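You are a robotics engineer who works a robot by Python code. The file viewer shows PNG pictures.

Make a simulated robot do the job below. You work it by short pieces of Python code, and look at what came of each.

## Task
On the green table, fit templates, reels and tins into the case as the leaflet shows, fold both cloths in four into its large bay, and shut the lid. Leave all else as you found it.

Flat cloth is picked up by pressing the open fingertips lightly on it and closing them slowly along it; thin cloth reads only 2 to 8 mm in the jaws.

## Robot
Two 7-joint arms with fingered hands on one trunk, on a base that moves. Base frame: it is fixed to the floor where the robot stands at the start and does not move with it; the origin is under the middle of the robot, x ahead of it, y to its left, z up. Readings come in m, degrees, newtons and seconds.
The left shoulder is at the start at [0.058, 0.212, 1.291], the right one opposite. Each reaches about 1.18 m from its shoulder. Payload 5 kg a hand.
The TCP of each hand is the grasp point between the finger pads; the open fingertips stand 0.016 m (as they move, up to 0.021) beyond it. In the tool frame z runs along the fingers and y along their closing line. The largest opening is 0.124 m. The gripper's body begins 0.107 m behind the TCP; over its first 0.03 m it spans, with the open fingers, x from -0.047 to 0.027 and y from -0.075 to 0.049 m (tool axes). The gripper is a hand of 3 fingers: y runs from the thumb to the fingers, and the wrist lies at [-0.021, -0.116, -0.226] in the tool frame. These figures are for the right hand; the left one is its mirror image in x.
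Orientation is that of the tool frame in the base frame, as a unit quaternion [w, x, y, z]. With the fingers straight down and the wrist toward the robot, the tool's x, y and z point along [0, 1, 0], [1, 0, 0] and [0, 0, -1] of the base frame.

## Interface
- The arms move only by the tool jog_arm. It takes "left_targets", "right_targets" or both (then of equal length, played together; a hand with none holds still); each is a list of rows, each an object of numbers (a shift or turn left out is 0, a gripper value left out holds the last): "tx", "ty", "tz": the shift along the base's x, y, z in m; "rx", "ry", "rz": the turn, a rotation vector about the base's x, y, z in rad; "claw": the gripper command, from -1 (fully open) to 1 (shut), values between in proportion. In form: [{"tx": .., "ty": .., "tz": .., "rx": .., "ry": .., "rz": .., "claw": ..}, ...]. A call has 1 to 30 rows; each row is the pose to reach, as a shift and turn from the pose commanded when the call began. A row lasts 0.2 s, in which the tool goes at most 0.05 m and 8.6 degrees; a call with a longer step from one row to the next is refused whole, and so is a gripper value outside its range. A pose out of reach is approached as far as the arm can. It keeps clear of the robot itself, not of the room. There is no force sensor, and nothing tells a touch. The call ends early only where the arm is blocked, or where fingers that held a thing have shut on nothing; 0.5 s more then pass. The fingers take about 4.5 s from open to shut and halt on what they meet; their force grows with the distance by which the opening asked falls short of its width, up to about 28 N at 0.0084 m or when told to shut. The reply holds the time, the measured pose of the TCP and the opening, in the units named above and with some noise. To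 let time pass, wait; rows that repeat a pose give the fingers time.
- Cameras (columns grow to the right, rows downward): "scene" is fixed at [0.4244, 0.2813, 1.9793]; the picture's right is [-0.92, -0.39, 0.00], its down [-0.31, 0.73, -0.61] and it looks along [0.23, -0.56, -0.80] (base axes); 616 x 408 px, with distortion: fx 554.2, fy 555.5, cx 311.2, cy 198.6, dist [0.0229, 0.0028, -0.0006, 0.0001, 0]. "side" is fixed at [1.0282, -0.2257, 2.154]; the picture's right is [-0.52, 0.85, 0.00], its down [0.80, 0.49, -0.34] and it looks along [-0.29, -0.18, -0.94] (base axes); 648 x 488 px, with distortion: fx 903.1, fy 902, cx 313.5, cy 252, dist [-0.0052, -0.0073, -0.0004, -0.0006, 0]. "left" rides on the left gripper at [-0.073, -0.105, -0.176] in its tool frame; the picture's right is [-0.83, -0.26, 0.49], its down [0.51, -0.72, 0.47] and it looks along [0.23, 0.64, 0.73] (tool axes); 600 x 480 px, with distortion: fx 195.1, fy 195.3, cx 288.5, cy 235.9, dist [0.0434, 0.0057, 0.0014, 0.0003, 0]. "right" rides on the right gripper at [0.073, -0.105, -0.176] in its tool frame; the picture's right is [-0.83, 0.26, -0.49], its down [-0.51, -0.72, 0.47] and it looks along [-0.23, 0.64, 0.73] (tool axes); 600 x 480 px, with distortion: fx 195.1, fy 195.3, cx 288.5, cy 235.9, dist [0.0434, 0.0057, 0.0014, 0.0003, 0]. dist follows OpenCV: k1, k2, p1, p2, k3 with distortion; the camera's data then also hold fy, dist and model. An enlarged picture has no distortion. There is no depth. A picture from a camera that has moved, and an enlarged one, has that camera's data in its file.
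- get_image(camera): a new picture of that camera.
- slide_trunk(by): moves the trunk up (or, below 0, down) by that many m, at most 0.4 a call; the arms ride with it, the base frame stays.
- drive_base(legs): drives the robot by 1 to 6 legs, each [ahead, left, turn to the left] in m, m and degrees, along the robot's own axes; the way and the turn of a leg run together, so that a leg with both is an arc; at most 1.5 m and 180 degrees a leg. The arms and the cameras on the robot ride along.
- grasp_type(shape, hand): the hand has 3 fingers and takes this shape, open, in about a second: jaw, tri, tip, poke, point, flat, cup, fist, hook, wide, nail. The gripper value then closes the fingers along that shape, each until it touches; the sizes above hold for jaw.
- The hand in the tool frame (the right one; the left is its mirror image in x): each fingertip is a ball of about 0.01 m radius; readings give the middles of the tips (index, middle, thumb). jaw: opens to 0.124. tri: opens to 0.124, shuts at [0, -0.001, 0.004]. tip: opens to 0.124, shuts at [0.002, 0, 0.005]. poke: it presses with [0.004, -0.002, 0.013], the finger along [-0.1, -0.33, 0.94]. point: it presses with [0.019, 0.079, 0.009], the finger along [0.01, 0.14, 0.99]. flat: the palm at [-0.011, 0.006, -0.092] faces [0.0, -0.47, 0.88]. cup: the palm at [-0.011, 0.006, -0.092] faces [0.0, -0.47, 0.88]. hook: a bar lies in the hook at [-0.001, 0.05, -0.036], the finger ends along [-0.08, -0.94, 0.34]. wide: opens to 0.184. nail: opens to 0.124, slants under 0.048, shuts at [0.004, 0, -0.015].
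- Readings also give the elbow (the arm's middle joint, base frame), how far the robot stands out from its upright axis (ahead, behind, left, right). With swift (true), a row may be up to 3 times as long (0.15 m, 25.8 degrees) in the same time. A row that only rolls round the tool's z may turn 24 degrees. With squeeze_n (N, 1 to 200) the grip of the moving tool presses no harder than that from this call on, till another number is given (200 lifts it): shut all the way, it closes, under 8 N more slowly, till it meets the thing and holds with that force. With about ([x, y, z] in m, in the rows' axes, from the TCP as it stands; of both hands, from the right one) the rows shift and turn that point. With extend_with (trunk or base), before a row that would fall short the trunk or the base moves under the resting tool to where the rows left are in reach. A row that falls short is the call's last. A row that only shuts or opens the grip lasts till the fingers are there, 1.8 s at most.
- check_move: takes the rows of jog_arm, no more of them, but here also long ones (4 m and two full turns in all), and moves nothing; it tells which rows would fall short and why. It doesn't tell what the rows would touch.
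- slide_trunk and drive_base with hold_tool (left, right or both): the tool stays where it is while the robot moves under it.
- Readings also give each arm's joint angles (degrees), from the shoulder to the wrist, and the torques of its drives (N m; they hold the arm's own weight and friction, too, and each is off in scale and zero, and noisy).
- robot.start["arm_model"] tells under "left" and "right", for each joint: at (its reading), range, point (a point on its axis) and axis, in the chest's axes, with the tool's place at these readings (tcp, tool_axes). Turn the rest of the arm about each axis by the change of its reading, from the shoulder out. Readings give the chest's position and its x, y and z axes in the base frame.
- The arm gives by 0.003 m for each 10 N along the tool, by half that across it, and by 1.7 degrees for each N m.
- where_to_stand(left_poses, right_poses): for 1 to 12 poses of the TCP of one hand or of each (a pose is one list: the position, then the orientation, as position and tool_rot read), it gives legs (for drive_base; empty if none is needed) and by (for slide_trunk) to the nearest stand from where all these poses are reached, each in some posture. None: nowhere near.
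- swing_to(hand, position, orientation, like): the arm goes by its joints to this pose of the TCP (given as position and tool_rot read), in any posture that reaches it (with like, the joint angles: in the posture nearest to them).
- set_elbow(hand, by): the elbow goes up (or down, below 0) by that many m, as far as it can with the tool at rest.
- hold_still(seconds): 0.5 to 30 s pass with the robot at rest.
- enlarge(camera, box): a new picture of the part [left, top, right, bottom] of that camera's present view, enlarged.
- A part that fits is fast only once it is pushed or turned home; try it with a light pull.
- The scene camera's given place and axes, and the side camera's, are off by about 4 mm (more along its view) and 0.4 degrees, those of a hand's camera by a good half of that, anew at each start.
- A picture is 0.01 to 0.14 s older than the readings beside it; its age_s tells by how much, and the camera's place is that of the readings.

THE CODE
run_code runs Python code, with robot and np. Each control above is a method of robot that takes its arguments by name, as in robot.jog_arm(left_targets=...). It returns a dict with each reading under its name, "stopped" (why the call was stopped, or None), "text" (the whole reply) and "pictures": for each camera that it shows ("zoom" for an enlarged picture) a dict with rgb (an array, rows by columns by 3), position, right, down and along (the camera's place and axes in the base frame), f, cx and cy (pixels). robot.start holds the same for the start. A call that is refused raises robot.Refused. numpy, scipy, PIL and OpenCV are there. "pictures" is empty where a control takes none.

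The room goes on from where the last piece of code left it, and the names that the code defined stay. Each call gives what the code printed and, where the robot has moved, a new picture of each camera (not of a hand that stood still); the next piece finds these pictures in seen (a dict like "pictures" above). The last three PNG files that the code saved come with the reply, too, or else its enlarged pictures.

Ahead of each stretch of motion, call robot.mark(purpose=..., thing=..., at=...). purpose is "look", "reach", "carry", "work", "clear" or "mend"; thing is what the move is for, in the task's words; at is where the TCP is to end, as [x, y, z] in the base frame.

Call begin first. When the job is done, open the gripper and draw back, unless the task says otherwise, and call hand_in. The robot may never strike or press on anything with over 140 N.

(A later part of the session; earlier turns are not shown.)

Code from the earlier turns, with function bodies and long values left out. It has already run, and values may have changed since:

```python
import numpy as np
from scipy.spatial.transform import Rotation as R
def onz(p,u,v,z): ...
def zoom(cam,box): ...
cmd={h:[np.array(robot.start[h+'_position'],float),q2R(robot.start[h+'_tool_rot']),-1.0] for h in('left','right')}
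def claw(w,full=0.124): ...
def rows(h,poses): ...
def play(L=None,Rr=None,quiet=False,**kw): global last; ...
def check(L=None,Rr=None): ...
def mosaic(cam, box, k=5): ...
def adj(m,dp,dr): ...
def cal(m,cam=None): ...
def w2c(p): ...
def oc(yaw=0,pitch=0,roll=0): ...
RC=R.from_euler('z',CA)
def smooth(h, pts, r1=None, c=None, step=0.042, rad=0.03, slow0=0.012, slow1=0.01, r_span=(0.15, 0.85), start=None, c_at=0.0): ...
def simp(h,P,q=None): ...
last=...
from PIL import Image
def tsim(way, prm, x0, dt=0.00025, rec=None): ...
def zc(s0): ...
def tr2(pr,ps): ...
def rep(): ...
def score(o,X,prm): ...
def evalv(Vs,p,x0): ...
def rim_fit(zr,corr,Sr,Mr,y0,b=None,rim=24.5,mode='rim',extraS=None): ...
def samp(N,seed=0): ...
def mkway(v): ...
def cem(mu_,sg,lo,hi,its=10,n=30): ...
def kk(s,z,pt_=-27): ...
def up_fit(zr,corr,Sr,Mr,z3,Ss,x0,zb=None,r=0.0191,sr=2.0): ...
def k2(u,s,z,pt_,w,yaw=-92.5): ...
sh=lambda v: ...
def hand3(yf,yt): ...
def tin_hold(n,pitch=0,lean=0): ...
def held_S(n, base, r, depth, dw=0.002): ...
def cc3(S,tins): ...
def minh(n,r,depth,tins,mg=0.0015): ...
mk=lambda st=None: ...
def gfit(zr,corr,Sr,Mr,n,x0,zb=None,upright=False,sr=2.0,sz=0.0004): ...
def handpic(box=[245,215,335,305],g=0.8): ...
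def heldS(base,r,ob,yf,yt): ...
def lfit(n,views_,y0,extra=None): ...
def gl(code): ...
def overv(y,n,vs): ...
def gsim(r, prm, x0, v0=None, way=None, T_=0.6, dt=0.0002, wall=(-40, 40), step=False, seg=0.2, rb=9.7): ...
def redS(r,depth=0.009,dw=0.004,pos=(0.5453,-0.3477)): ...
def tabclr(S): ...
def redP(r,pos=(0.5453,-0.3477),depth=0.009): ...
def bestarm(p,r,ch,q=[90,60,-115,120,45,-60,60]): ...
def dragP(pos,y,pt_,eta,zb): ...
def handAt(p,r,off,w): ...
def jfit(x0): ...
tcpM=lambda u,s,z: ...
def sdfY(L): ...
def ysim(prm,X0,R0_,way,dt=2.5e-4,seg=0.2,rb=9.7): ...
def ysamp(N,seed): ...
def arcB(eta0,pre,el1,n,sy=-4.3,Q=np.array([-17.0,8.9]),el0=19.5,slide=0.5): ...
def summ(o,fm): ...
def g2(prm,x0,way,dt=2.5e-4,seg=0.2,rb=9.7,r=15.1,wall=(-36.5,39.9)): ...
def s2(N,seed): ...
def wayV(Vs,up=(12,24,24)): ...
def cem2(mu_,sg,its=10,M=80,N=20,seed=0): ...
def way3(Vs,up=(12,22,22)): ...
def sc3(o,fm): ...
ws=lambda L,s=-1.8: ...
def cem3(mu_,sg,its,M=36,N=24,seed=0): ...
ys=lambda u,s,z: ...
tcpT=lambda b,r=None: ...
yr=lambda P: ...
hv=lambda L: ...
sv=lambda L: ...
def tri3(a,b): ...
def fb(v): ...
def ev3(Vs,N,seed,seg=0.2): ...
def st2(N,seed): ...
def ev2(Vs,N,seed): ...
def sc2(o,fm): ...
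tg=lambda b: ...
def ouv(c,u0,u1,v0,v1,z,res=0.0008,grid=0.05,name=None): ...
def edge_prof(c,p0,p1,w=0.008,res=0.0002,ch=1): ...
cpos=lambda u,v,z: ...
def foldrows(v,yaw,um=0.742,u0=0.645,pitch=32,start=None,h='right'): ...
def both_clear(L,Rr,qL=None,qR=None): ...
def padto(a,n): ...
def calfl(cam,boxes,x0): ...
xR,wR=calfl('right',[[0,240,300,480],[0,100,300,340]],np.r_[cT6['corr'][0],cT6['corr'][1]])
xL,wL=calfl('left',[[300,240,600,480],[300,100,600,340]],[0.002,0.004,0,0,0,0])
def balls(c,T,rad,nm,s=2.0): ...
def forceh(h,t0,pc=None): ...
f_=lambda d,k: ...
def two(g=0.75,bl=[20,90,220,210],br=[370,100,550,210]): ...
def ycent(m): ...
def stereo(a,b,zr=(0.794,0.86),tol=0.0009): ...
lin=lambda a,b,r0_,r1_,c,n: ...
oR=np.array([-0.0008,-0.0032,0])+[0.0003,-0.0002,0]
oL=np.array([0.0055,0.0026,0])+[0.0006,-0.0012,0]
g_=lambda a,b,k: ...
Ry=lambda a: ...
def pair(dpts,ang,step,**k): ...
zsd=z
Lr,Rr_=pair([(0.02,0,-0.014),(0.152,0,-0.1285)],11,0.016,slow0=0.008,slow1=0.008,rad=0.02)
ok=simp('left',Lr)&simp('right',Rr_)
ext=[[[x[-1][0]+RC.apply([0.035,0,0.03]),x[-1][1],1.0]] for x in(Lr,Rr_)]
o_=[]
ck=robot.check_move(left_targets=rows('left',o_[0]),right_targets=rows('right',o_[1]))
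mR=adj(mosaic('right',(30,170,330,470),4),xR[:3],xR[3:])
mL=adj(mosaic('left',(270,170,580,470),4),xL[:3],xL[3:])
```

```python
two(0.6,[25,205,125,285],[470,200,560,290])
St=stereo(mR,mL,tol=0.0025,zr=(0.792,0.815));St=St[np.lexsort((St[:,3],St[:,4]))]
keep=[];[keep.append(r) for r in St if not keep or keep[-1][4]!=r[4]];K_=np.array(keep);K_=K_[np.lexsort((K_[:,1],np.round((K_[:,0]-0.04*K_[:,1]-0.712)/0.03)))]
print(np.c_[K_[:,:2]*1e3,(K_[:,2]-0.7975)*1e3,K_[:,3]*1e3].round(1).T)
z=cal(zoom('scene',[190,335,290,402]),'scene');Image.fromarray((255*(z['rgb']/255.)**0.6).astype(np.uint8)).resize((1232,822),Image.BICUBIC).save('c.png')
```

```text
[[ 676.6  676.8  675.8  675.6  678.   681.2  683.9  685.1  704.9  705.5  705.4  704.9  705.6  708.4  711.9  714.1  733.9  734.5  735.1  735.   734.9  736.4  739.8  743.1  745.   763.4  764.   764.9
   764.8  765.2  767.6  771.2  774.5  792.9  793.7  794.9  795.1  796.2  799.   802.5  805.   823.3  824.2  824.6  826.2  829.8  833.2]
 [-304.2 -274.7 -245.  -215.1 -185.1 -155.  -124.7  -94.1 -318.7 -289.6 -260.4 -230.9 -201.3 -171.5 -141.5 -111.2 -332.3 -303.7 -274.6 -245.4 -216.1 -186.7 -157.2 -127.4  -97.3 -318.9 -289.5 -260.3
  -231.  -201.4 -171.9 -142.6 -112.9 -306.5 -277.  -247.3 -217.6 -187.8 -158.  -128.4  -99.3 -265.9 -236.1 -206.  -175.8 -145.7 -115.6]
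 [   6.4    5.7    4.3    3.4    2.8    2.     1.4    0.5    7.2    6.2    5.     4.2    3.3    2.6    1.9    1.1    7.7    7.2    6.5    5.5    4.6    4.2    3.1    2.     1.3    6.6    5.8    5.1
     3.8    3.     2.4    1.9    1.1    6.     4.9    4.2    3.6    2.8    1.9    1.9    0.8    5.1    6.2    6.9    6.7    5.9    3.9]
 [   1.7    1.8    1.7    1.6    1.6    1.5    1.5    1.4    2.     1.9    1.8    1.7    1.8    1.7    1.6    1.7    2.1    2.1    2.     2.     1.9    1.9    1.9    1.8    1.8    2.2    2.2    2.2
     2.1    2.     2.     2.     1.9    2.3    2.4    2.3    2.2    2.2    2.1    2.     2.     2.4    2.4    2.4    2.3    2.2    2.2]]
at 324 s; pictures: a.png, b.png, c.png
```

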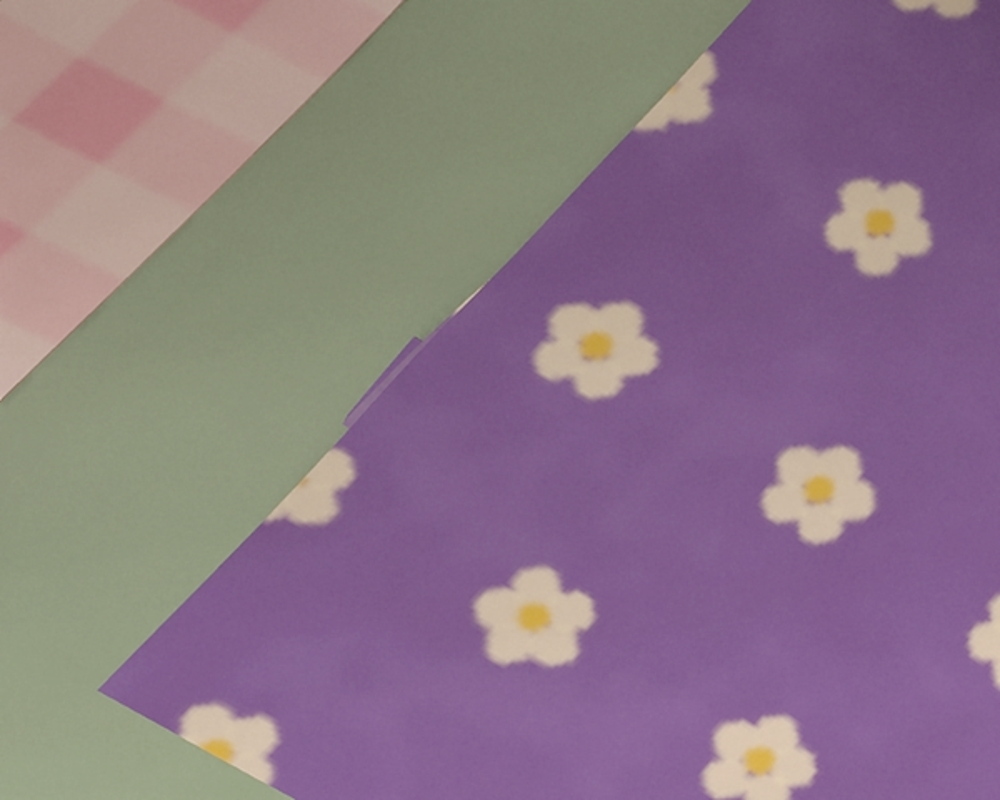

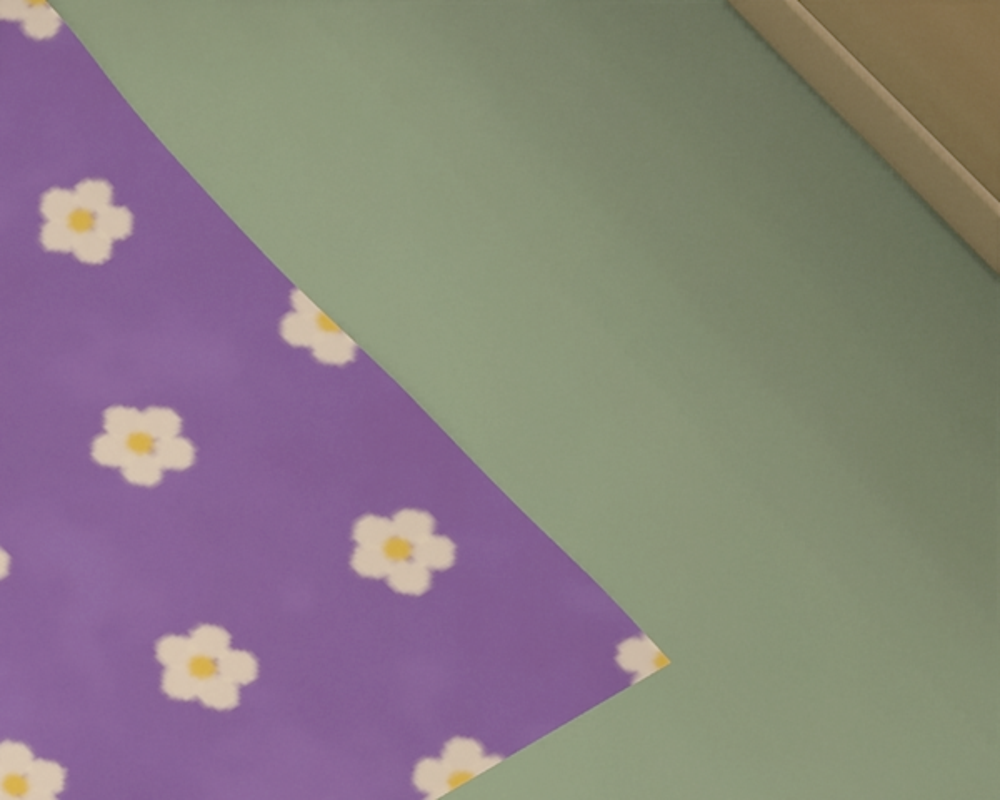

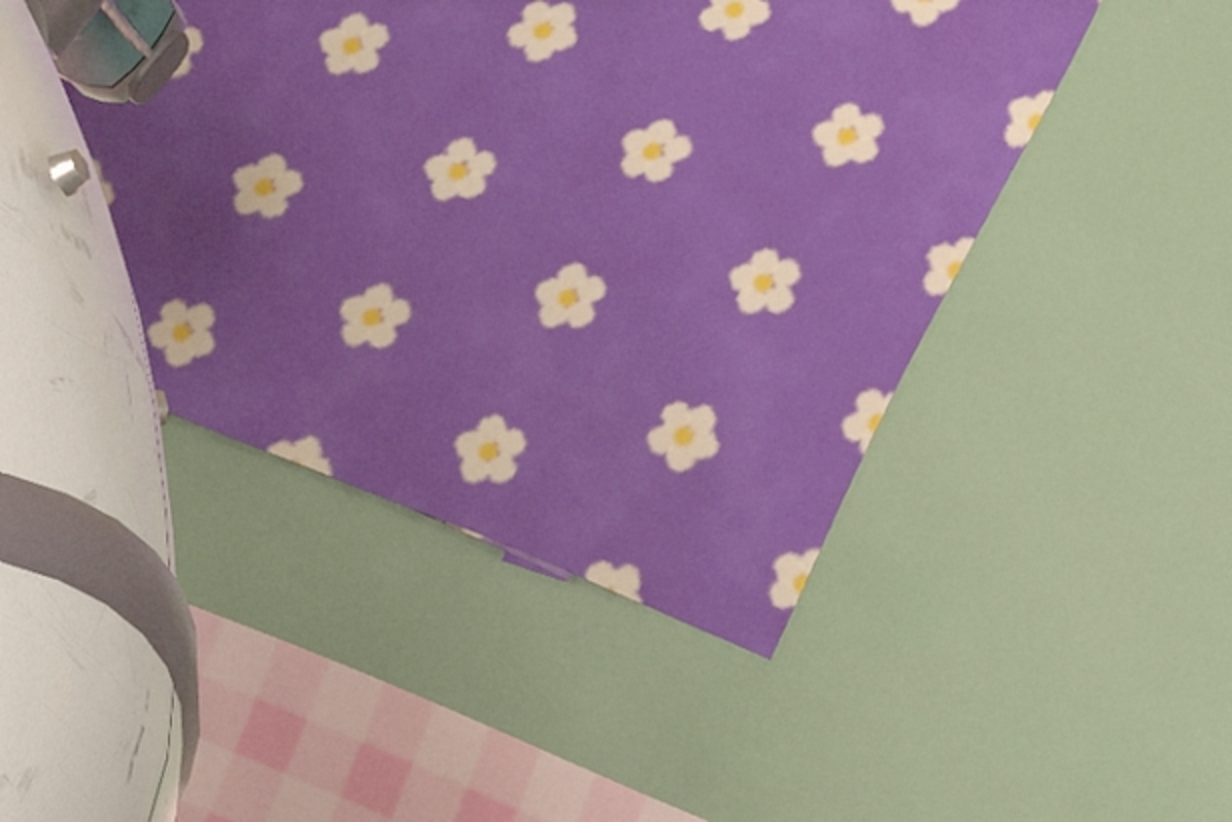

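```python
mL2=adj(mosaic('left',(130,280,400,480),4),xL[:3],xL[3:]);ouv(mL2,0.54,0.93,-0.10,0.25,0.7982,res=0.0005,name='a.png')
vR,vL=-0.029,0.173;um=0.731
rRp,rLp=oc(5,0.2),oc(-9,0.1)
def foldP(h,v,r0_,u0=0.605):
    st=[cpos(um,v,0.8145),r0_,1.0]
    a=smooth(h,[cpos(um-0.008,v,0.90),cpos(u0,v,0.957)],r1=Ry(8)*r0_,start=st,step=0.02,slow0=0.006,rad=0.05)
    b=smooth(h,[cpos(u0+0.105,v,0.925),cpos(u0+0.20,v,0.829)],r1=Ry(31)*r0_,start=a[-1],step=0.018,rad=0.03);return [st]+a+b
FR,FL=foldP('right',vR,rRp),foldP('left',vL,rLp)
aR=smooth('right',[FR[0][0]+[0.015,-0.03,0.085],FR[0][0]+[0,0,0.013]],r1=rRp,step=0.035,rad=0.06,slow1=0.008);aL=smooth('left',[FL[0][0]+[0.015,-0.03,0.085],FL[0][0]+[0,0,0.013]],r1=rLp,step=0.035,rad=0.06,slow1=0.008)
print(len(aR),len(aL));both_clear(aL+FL,aR+FR);simp('right',aR+FR);simp('left',aL+FL)
ck=check(aL+FL,aR+FR)
```

```text
12 13
arms apart 0.019 at row 7 spheres [20. 20.]
sim right clear [0.125 0.067 0.244 0.146] at [24 12 12 12] of 39 margin 14 j4 err 0.0001 q [  91.   35. -112.   75.   89.  -55.   34.]
sim left clear [0.462 0.336 0.443 0.137] at [ 0 25  0 13] of 40 margin 12 j2 err 0.0001 q [ 75.  23. -86.  74.  68. -71.  49.]
every row is in reach
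left fingertips at the last pose, as now bent (base frame): [[0.823, 0.21, 0.805], [0.825, 0.234, 0.804], [0.758, 0.226, 0.846]]
right fingertips at the last pose, as now bent (base frame): [[0.834, 0.034, 0.803], [0.838, 0.012, 0.802], [0.769, 0.015, 0.844]]
at 324 s; pictures: scene, side, a.png
```

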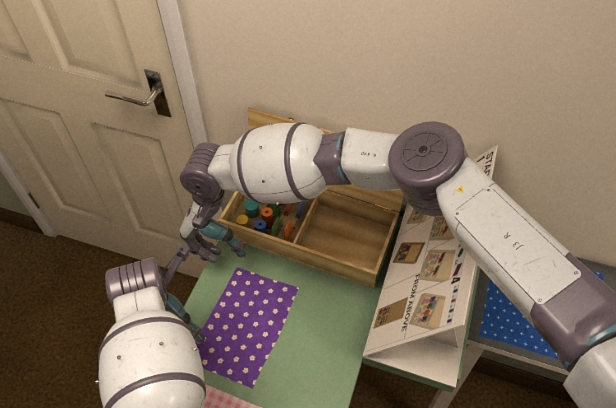

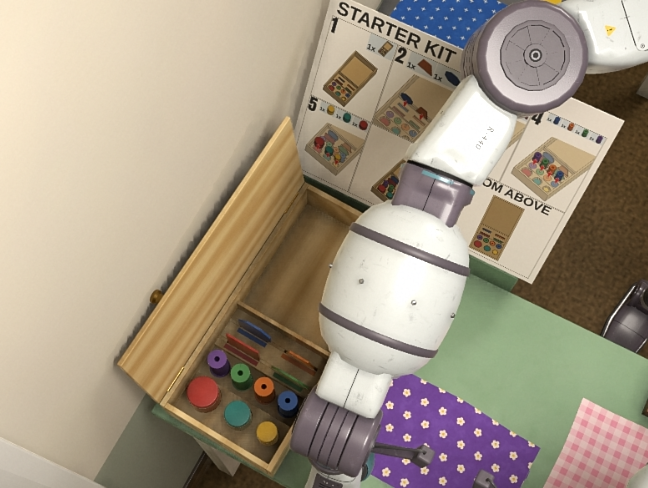

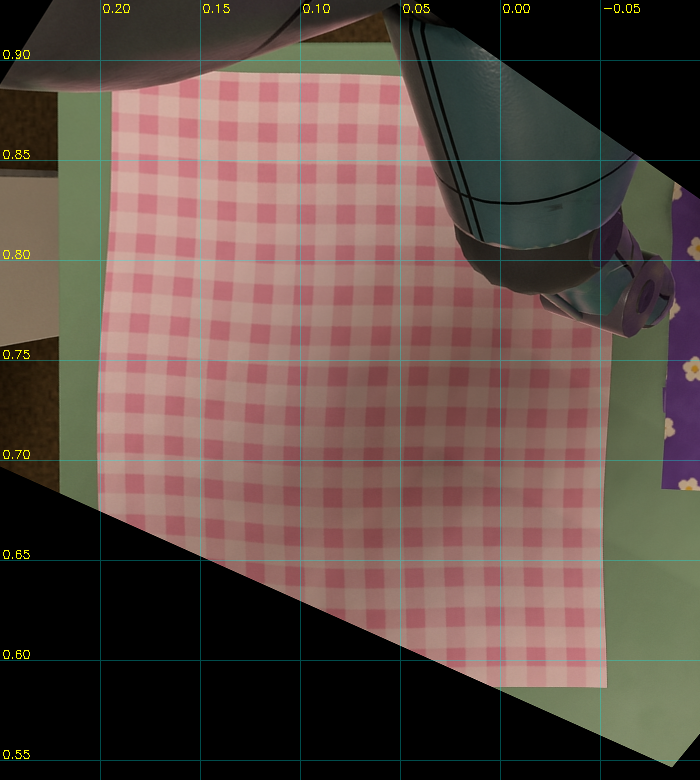

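```python
tR=cpos(0.731,vR,0.8152)-oR;tL=cpos(0.734,vL,0.8127)-oL
aR=smooth('right',[tR+[0.015,-0.03,0.085],tR+[0,0,0.012]],r1=rRp,step=0.035,rad=0.06,slow1=0.008,c=claw(0.058))
pR0,rR0,_=cmd['right'];pL0,rL0,_=cmd['left'];tot=np.linalg.norm((rRp*rR0.inv()).as_rotvec());aL=[]
for i,(p,r,c) in enumerate(aR):
    k=np.linalg.norm((r*rR0.inv()).as_rotvec())/tot;aL.append([p+(pL0-pR0)*(1-k)+(tL-tR)*k,R.from_rotvec((rLp*rL0.inv()).as_rotvec()*k)*rL0,c])
both_clear(aL,aR)
robot.mark(purpose='reach',thing='pink cloth',at=[float(x) for x in tR])
res=play(aL,aR);tR0,tL0=np.array(last['right_joint torques']),np.array(last['left_joint torques'])
res=play([[tL+[0,0,k],rLp,claw(0.058)] for k in(0.006,0.002,0)],[[tR+[0,0,k],rRp,claw(0.058)] for k in(0.006,0.002,0)])
forceh('right',tR0);forceh('left',tL0);print(last['right_fingertips'],last['left_fingertips'])
zoom('right',[20,90,220,210]);two(1.0,[30,110,210,230],[380,100,560,220])
```

```text
arms apart 0.030 at row 1 spheres [20. 20.]
left pos [0.7165 0.2159 0.824 ] err [ 0.0009 -0.0014 -0.0007] rot err [-0.1  0.1 -0. ] open 0.057 elbow [0.4789, 0.658, 1.1631] q [71.7, 32.1, -95.4, 105.0, 23.3, -69.1, 83.2]
right pos [0.7321 0.0203 0.8252] err [ 0.0002 -0.0001 -0.002 ] rot err [ 0.1  0.1 -0.2] open 0.0553 elbow [0.4168, -0.3431, 1.2721] q [85.3, 51.6, -112.0, 107.3, 27.1, -46.5, 80.0]
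t 328.2 stopped None
left pos [0.7159 0.2162 0.8142] err [ 0.0003 -0.0011  0.0015] rot err [-0.1  0.1 -0.1] open 0.0574 elbow [0.4789, 0.6561, 1.162] q [71.3, 31.7, -96.2, 103.8, 22.9, -67.9, 83.6]
right pos [0.7328 0.0205 0.8169] err [0.0009 0.0001 0.0017] rot err [ 0.1 -0.1 -0.2] open 0.0556 elbow [0.4181, -0.34, 1.2671] q [84.0, 51.1, -111.7, 106.1, 26.1, -45.9, 80.6]
t 329.0 stopped None
right force on hand (u,v,z) [ 1.2 -1.2 10.2] res [ 0.2 -0.7 -0.4  0.2 -0.1 -0.2  0. ]
left force on hand (u,v,z) [ 2.3 -0.9  2.4] res [ 0.6  1.7 -0.1 -0.   0.2  0.4 -0.1]
[[0.0082, 0.0382, 0.0053], [-0.0154, 0.039, 0.0055], [0.0, -0.0396, 0.0045]] [[-0.0078, 0.0399, 0.005], [0.0162, 0.0385, 0.0043], [0.0, -0.039, 0.0031]]
at 329 s; pictures: scene, right, left, side, a.png, b.png
```

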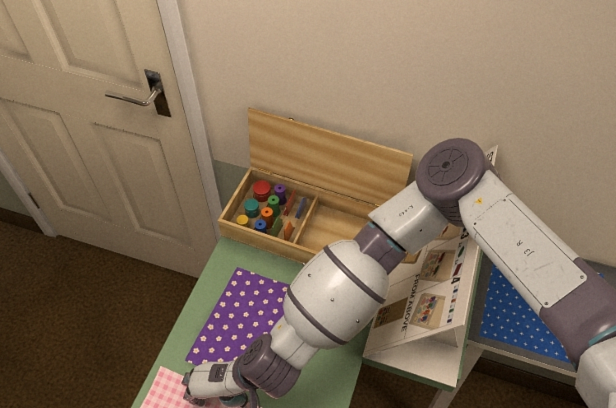

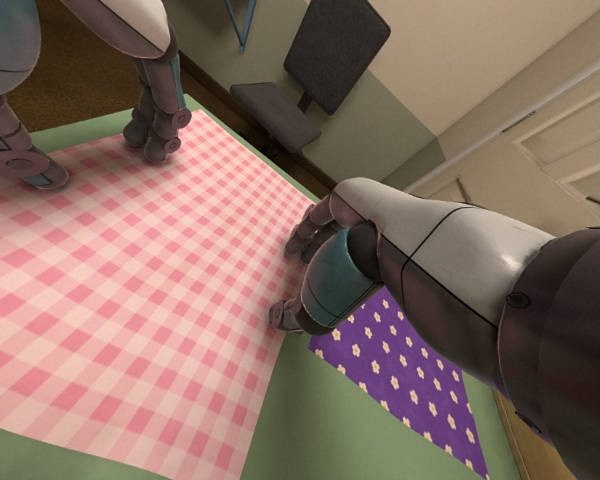

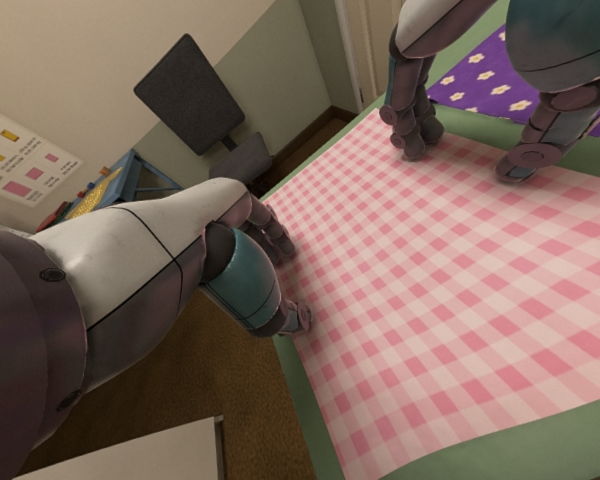

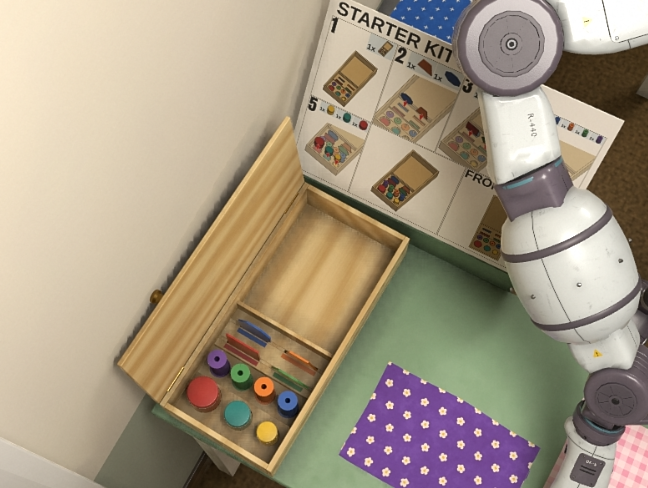

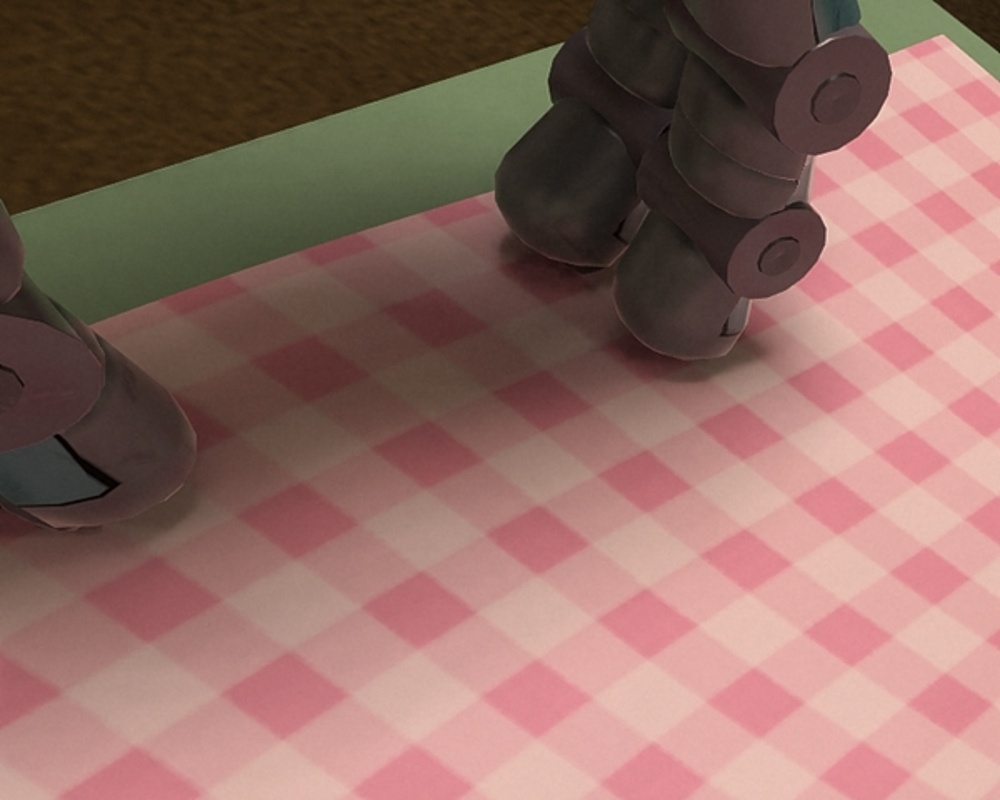

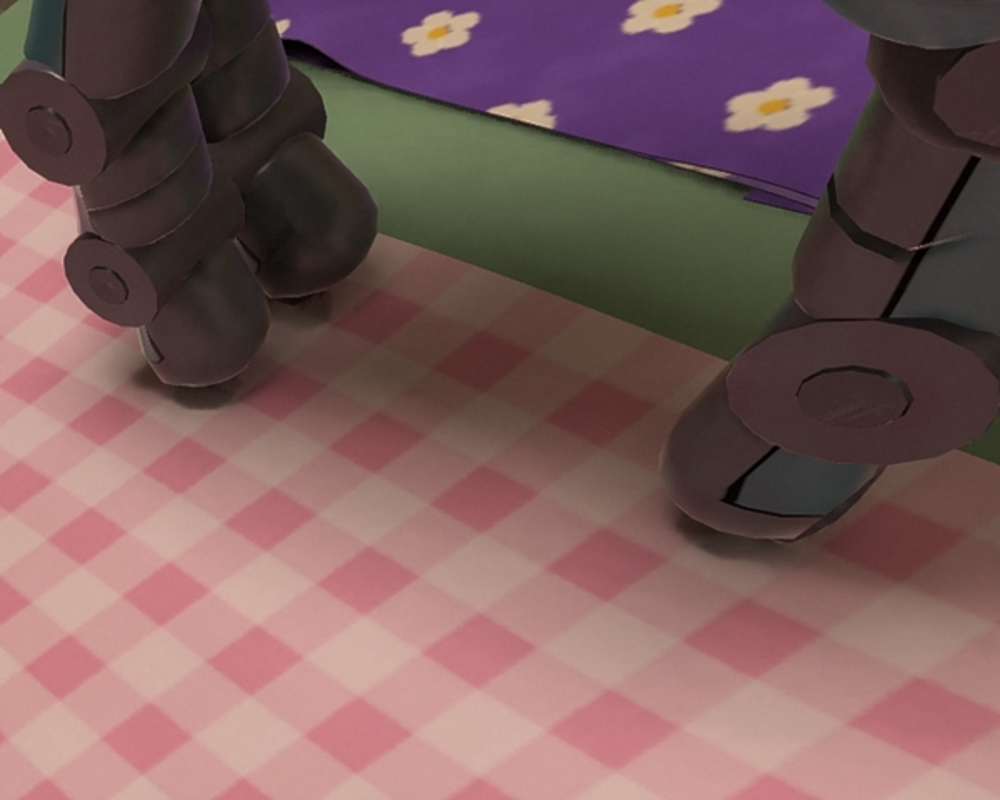

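```python
robot.mark(purpose='work',thing='pink cloth',at=[float(x) for x in tR])
tL=tL-[0,0,0.0012]
res=play([[tL,rLp,1.0]]*3,[[tR,rRp,1.0]]*3)
print(last['right_fingertips'],last['left_fingertips'])
zoom('right',[20,90,220,210]);two(1.0,[30,100,250,276],[340,100,560,276])
```

```text
left pos [0.7158 0.2158 0.8146] err [ 0.0002 -0.0015  0.0031] rot err [-0.3  0.2 -0.1] open 0.042 elbow [0.479, 0.6561, 1.161] q [71.4, 31.7, -96.1, 103.9, 23.1, -67.9, 83.6]
right pos [0.7321 0.0212 0.8171] err [0.0002 0.0008 0.0019] rot err [ 0.2 -0.  -0.1] open 0.0395 elbow [0.4181, -0.34, 1.2671] q [84.1, 51.1, -111.7, 106.2, 26.3, -45.9, 80.5]
t 330.1 stopped None
[[0.0082, 0.0307, 0.0052], [-0.0148, 0.0256, 0.0053], [0.0005, -0.0304, 0.0054]] [[-0.008, 0.0288, 0.0049], [0.0152, 0.027, 0.0047], [0.0001, -0.0342, 0.004]]
at 332 s; pictures: scene, right, left, side, a.png, b.png
```

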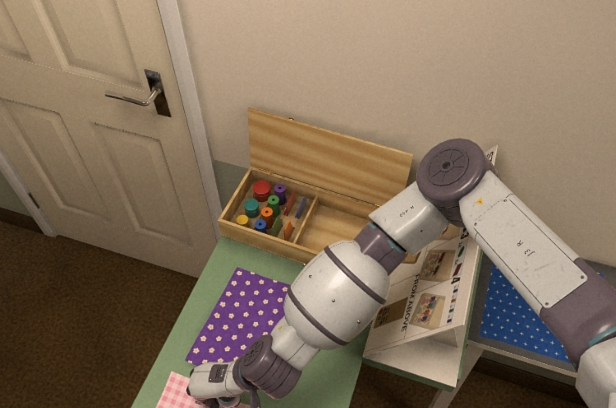

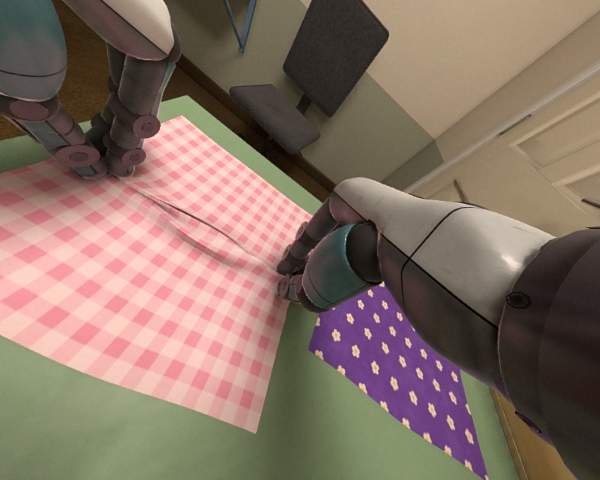

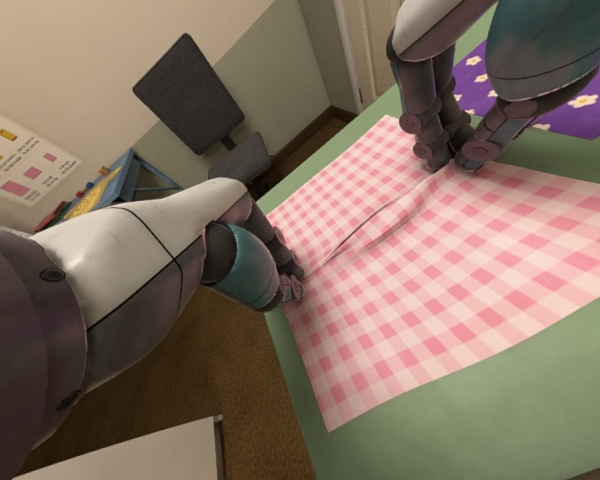

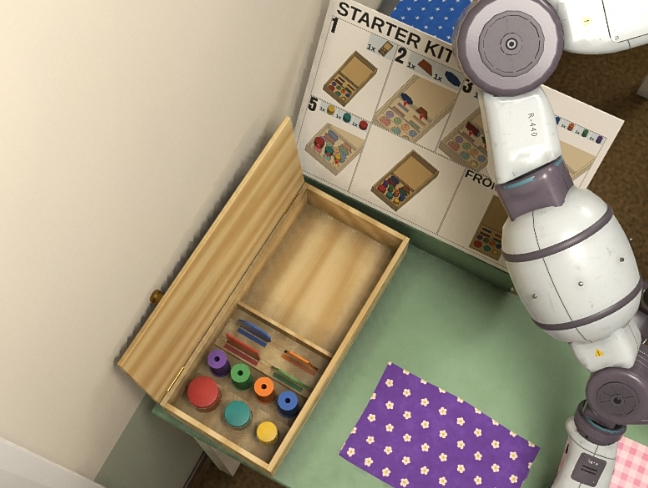

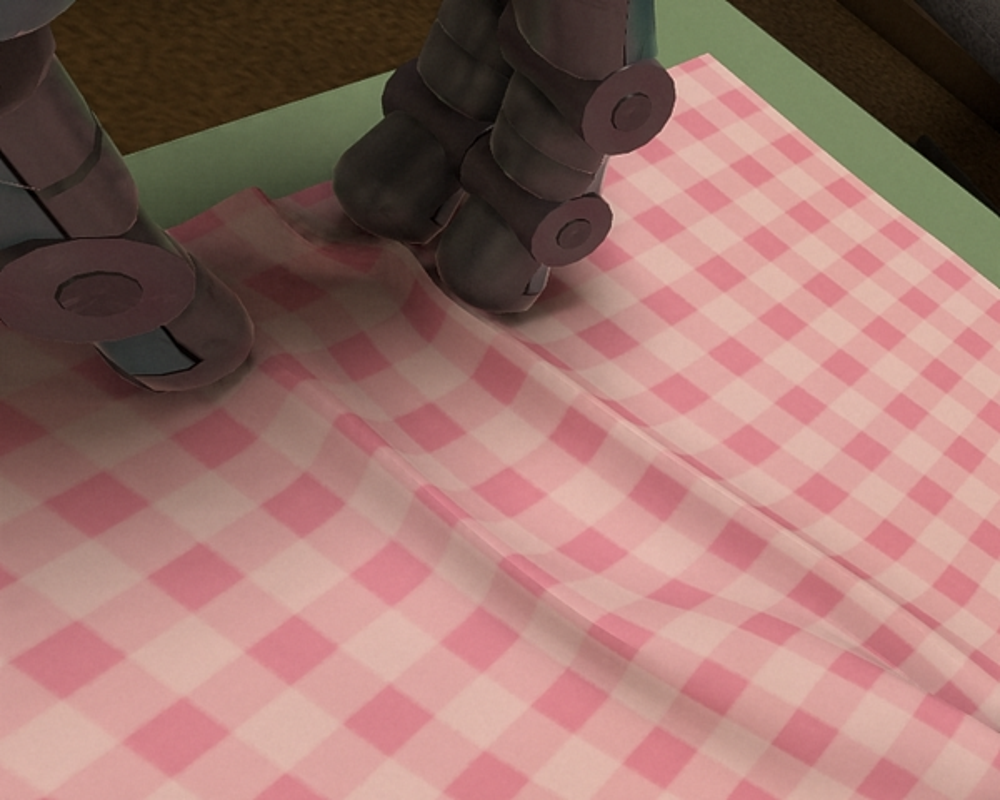

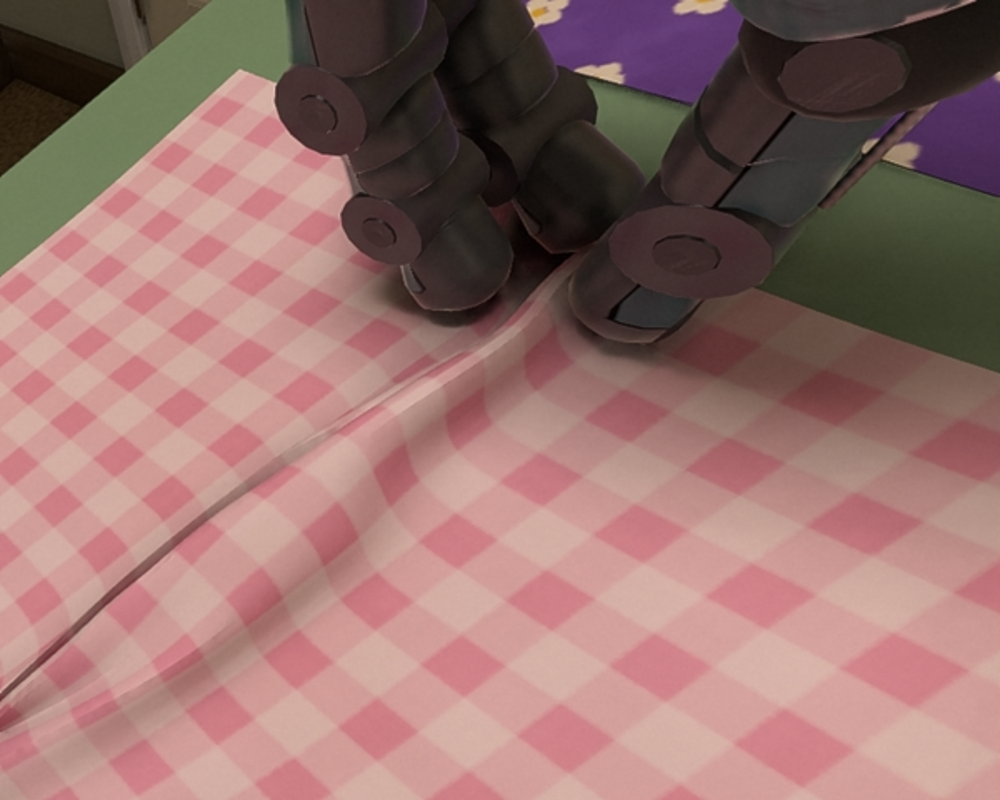

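```python
res=robot.get_image(camera='right');print(res['text'][:1500])
two(1.0,[50,110,210,238],[360,100,520,228])
```

```text
taken
at 332 s; pictures: a.png, b.png
```

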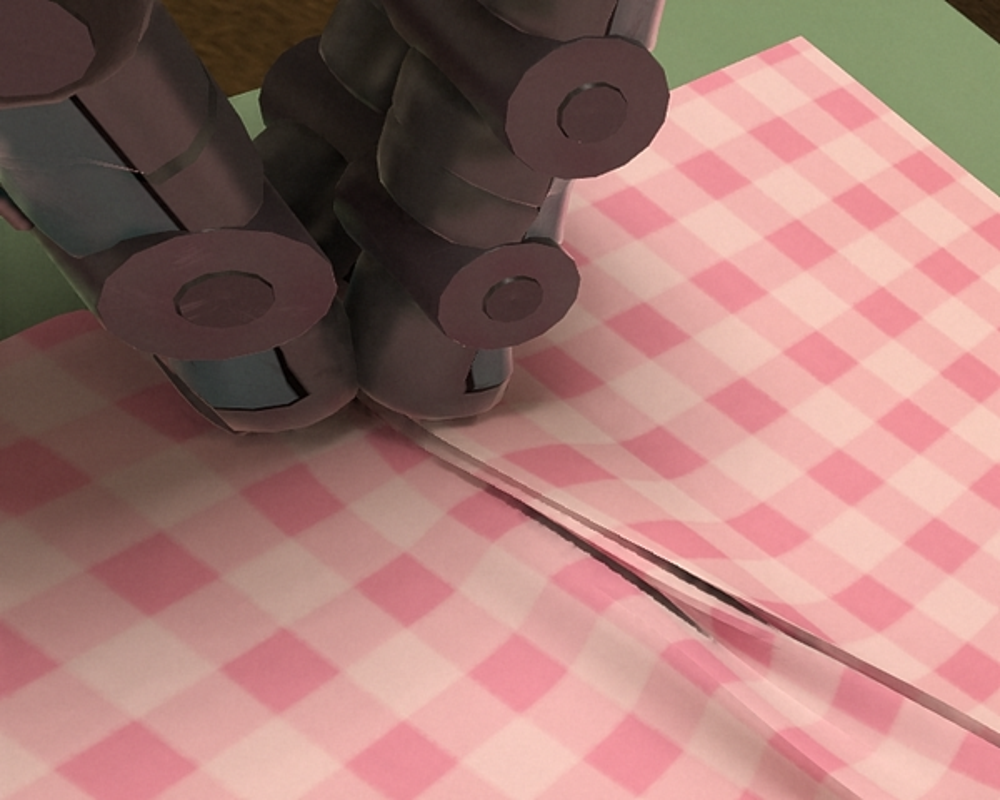

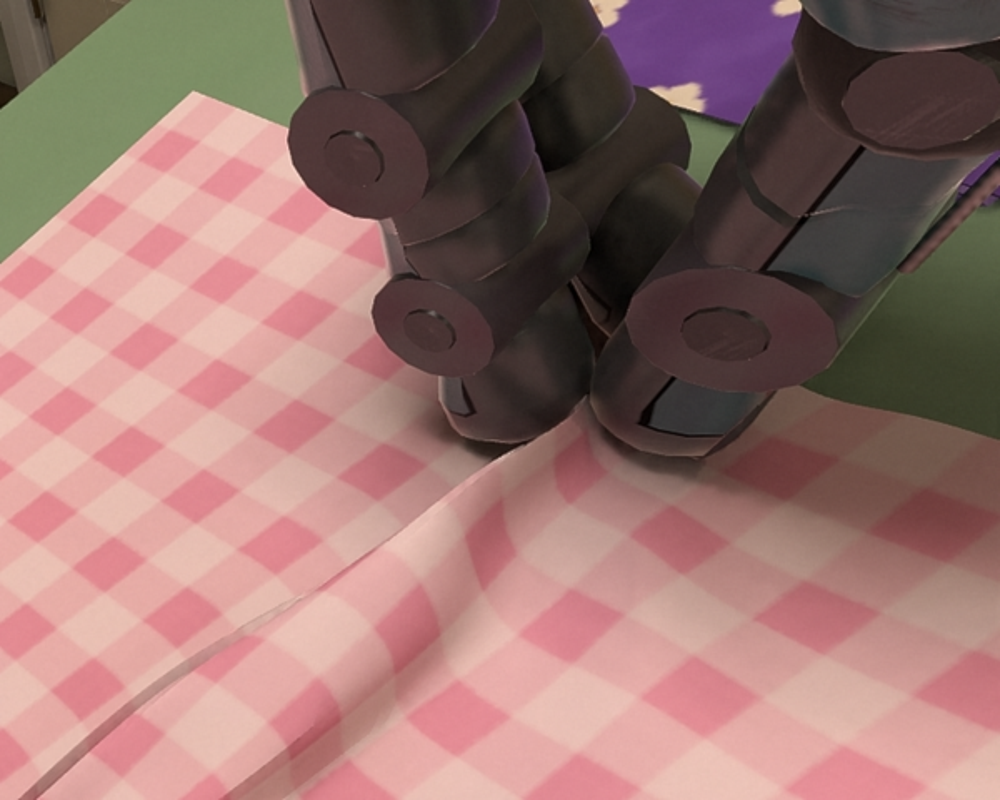

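```python
pR,pL=cmd['right'][0].copy(),cmd['left'][0].copy()
robot.mark(purpose='work',thing='pink cloth',at=[float(x) for x in pR+[0,0,0.035]])
ks=(0.005,0.012,0.023,0.035)
res=play([[pL+[0,0,k],rLp,1.0] for k in ks],[[pR+[0,0,k],rRp,1.0] for k in ks])
print(last['right_fingertips'],last['left_fingertips'])
zoom('right',[20,90,220,210]);two(1.0,[30,100,290,308],[300,100,560,308])
```

```text
left pos [0.716 0.216 0.845] err [ 0.0004 -0.0013 -0.0015] rot err [-0.1 -0.  -0. ] open 0.0 elbow [0.483, 0.6621, 1.1759] q [73.4, 32.6, -95.3, 106.8, 24.9, -70.3, 83.1]
right pos [0.7321 0.02   0.8477] err [ 0.0002 -0.0004 -0.0025] rot err [-0.3 -0.2 -0.1] open 0.0 elbow [0.4149, -0.3482, 1.284] q [87.2, 52.5, -111.9, 109.2, 28.7, -47.9, 79.0]
t 334.2 stopped None
[[0.0089, 0.0028, 0.0051], [-0.0161, 0.0044, 0.0051], [-0.0025, -0.0089, 0.003]] [[-0.0079, 0.0064, 0.0049], [0.0164, 0.0057, 0.0045], [0.0009, -0.0078, 0.0038]]
at 334 s; pictures: scene, right, left, side, a.png, b.png
```

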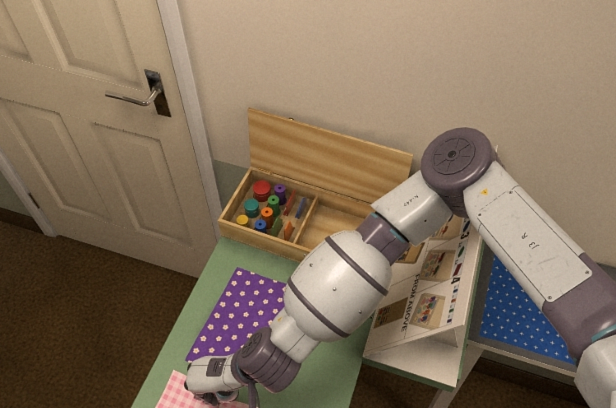

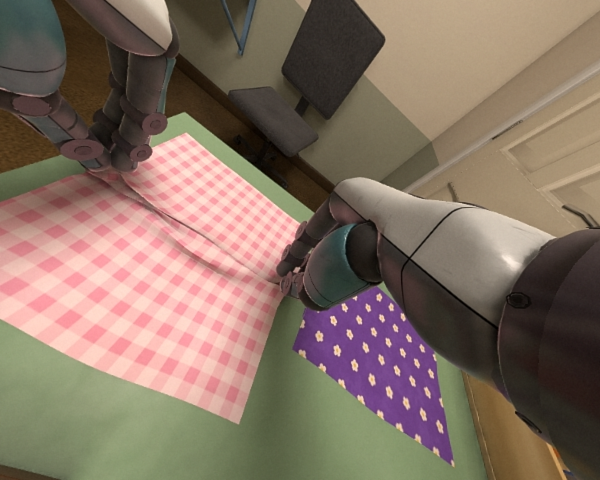

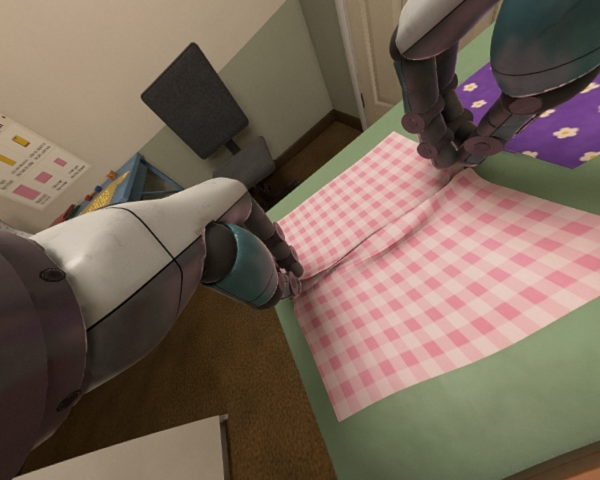

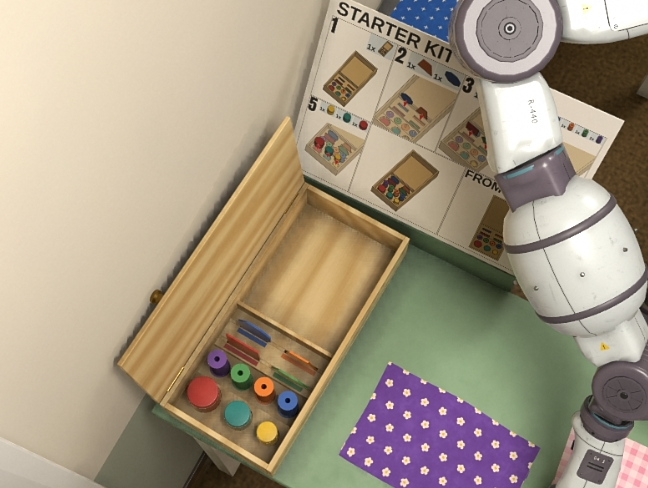

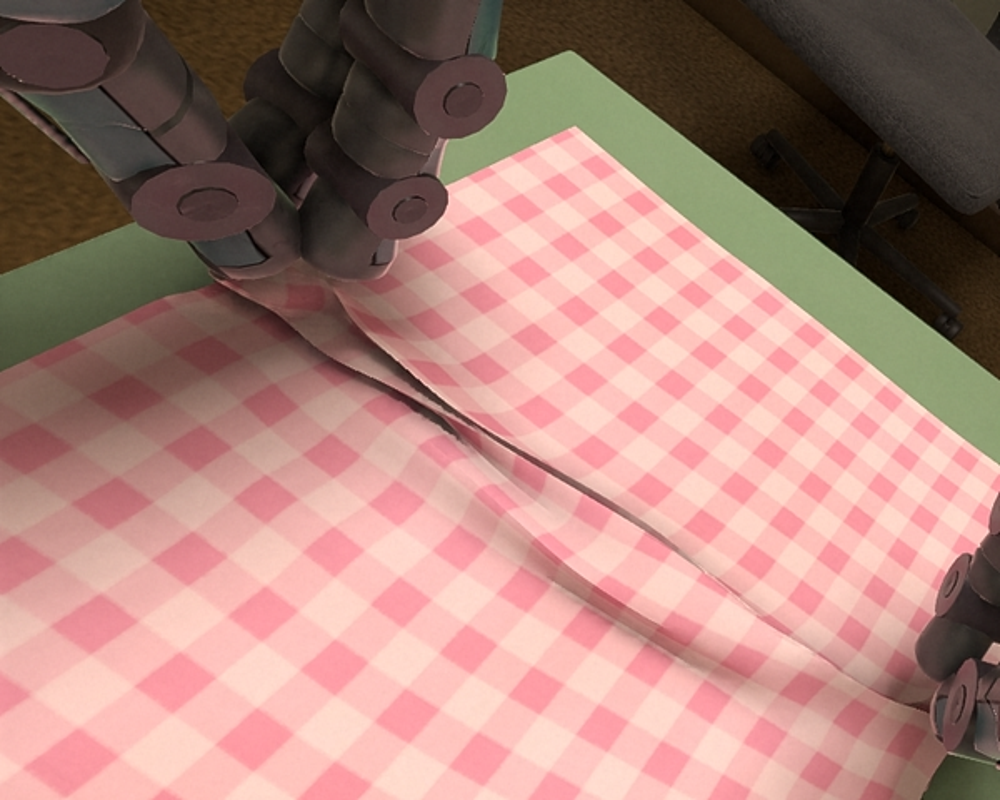

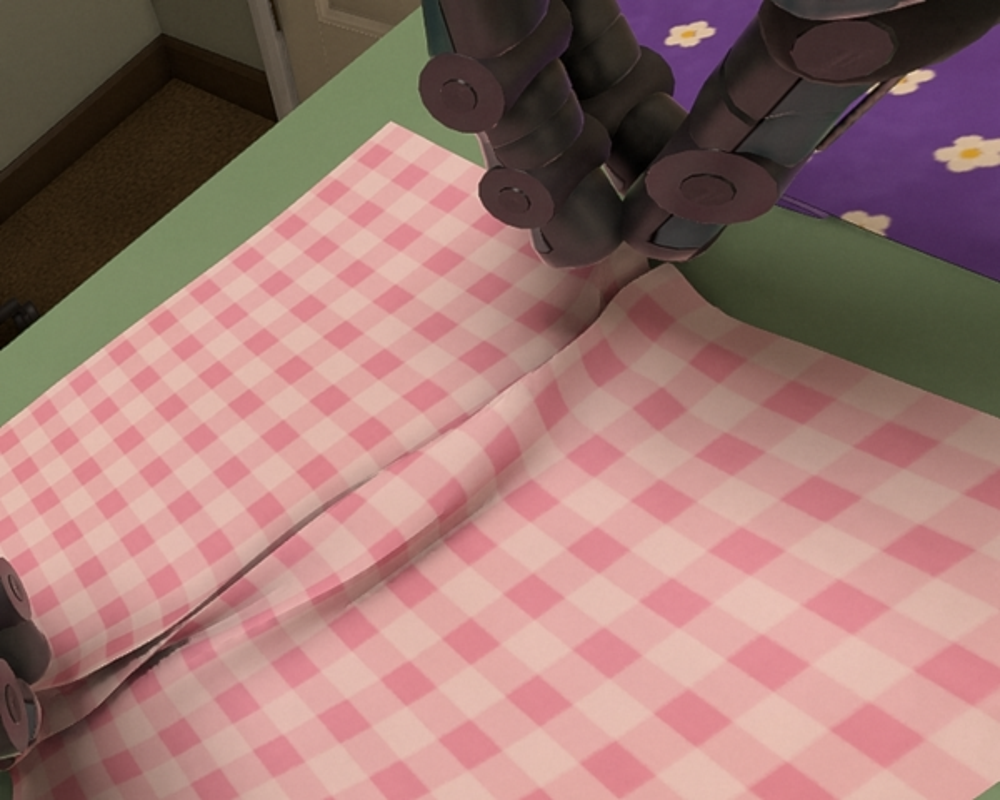

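```python
two(0.8,[65,130,165,210],[410,120,510,200])
z=zoom('right',[235,240,335,320]);Image.fromarray((255*(z['rgb']/255.)**0.8).astype(np.uint8)).resize((1000,800),Image.BICUBIC).save('c.png')
```

```text
at 334 s; pictures: a.png, b.png, c.png
```

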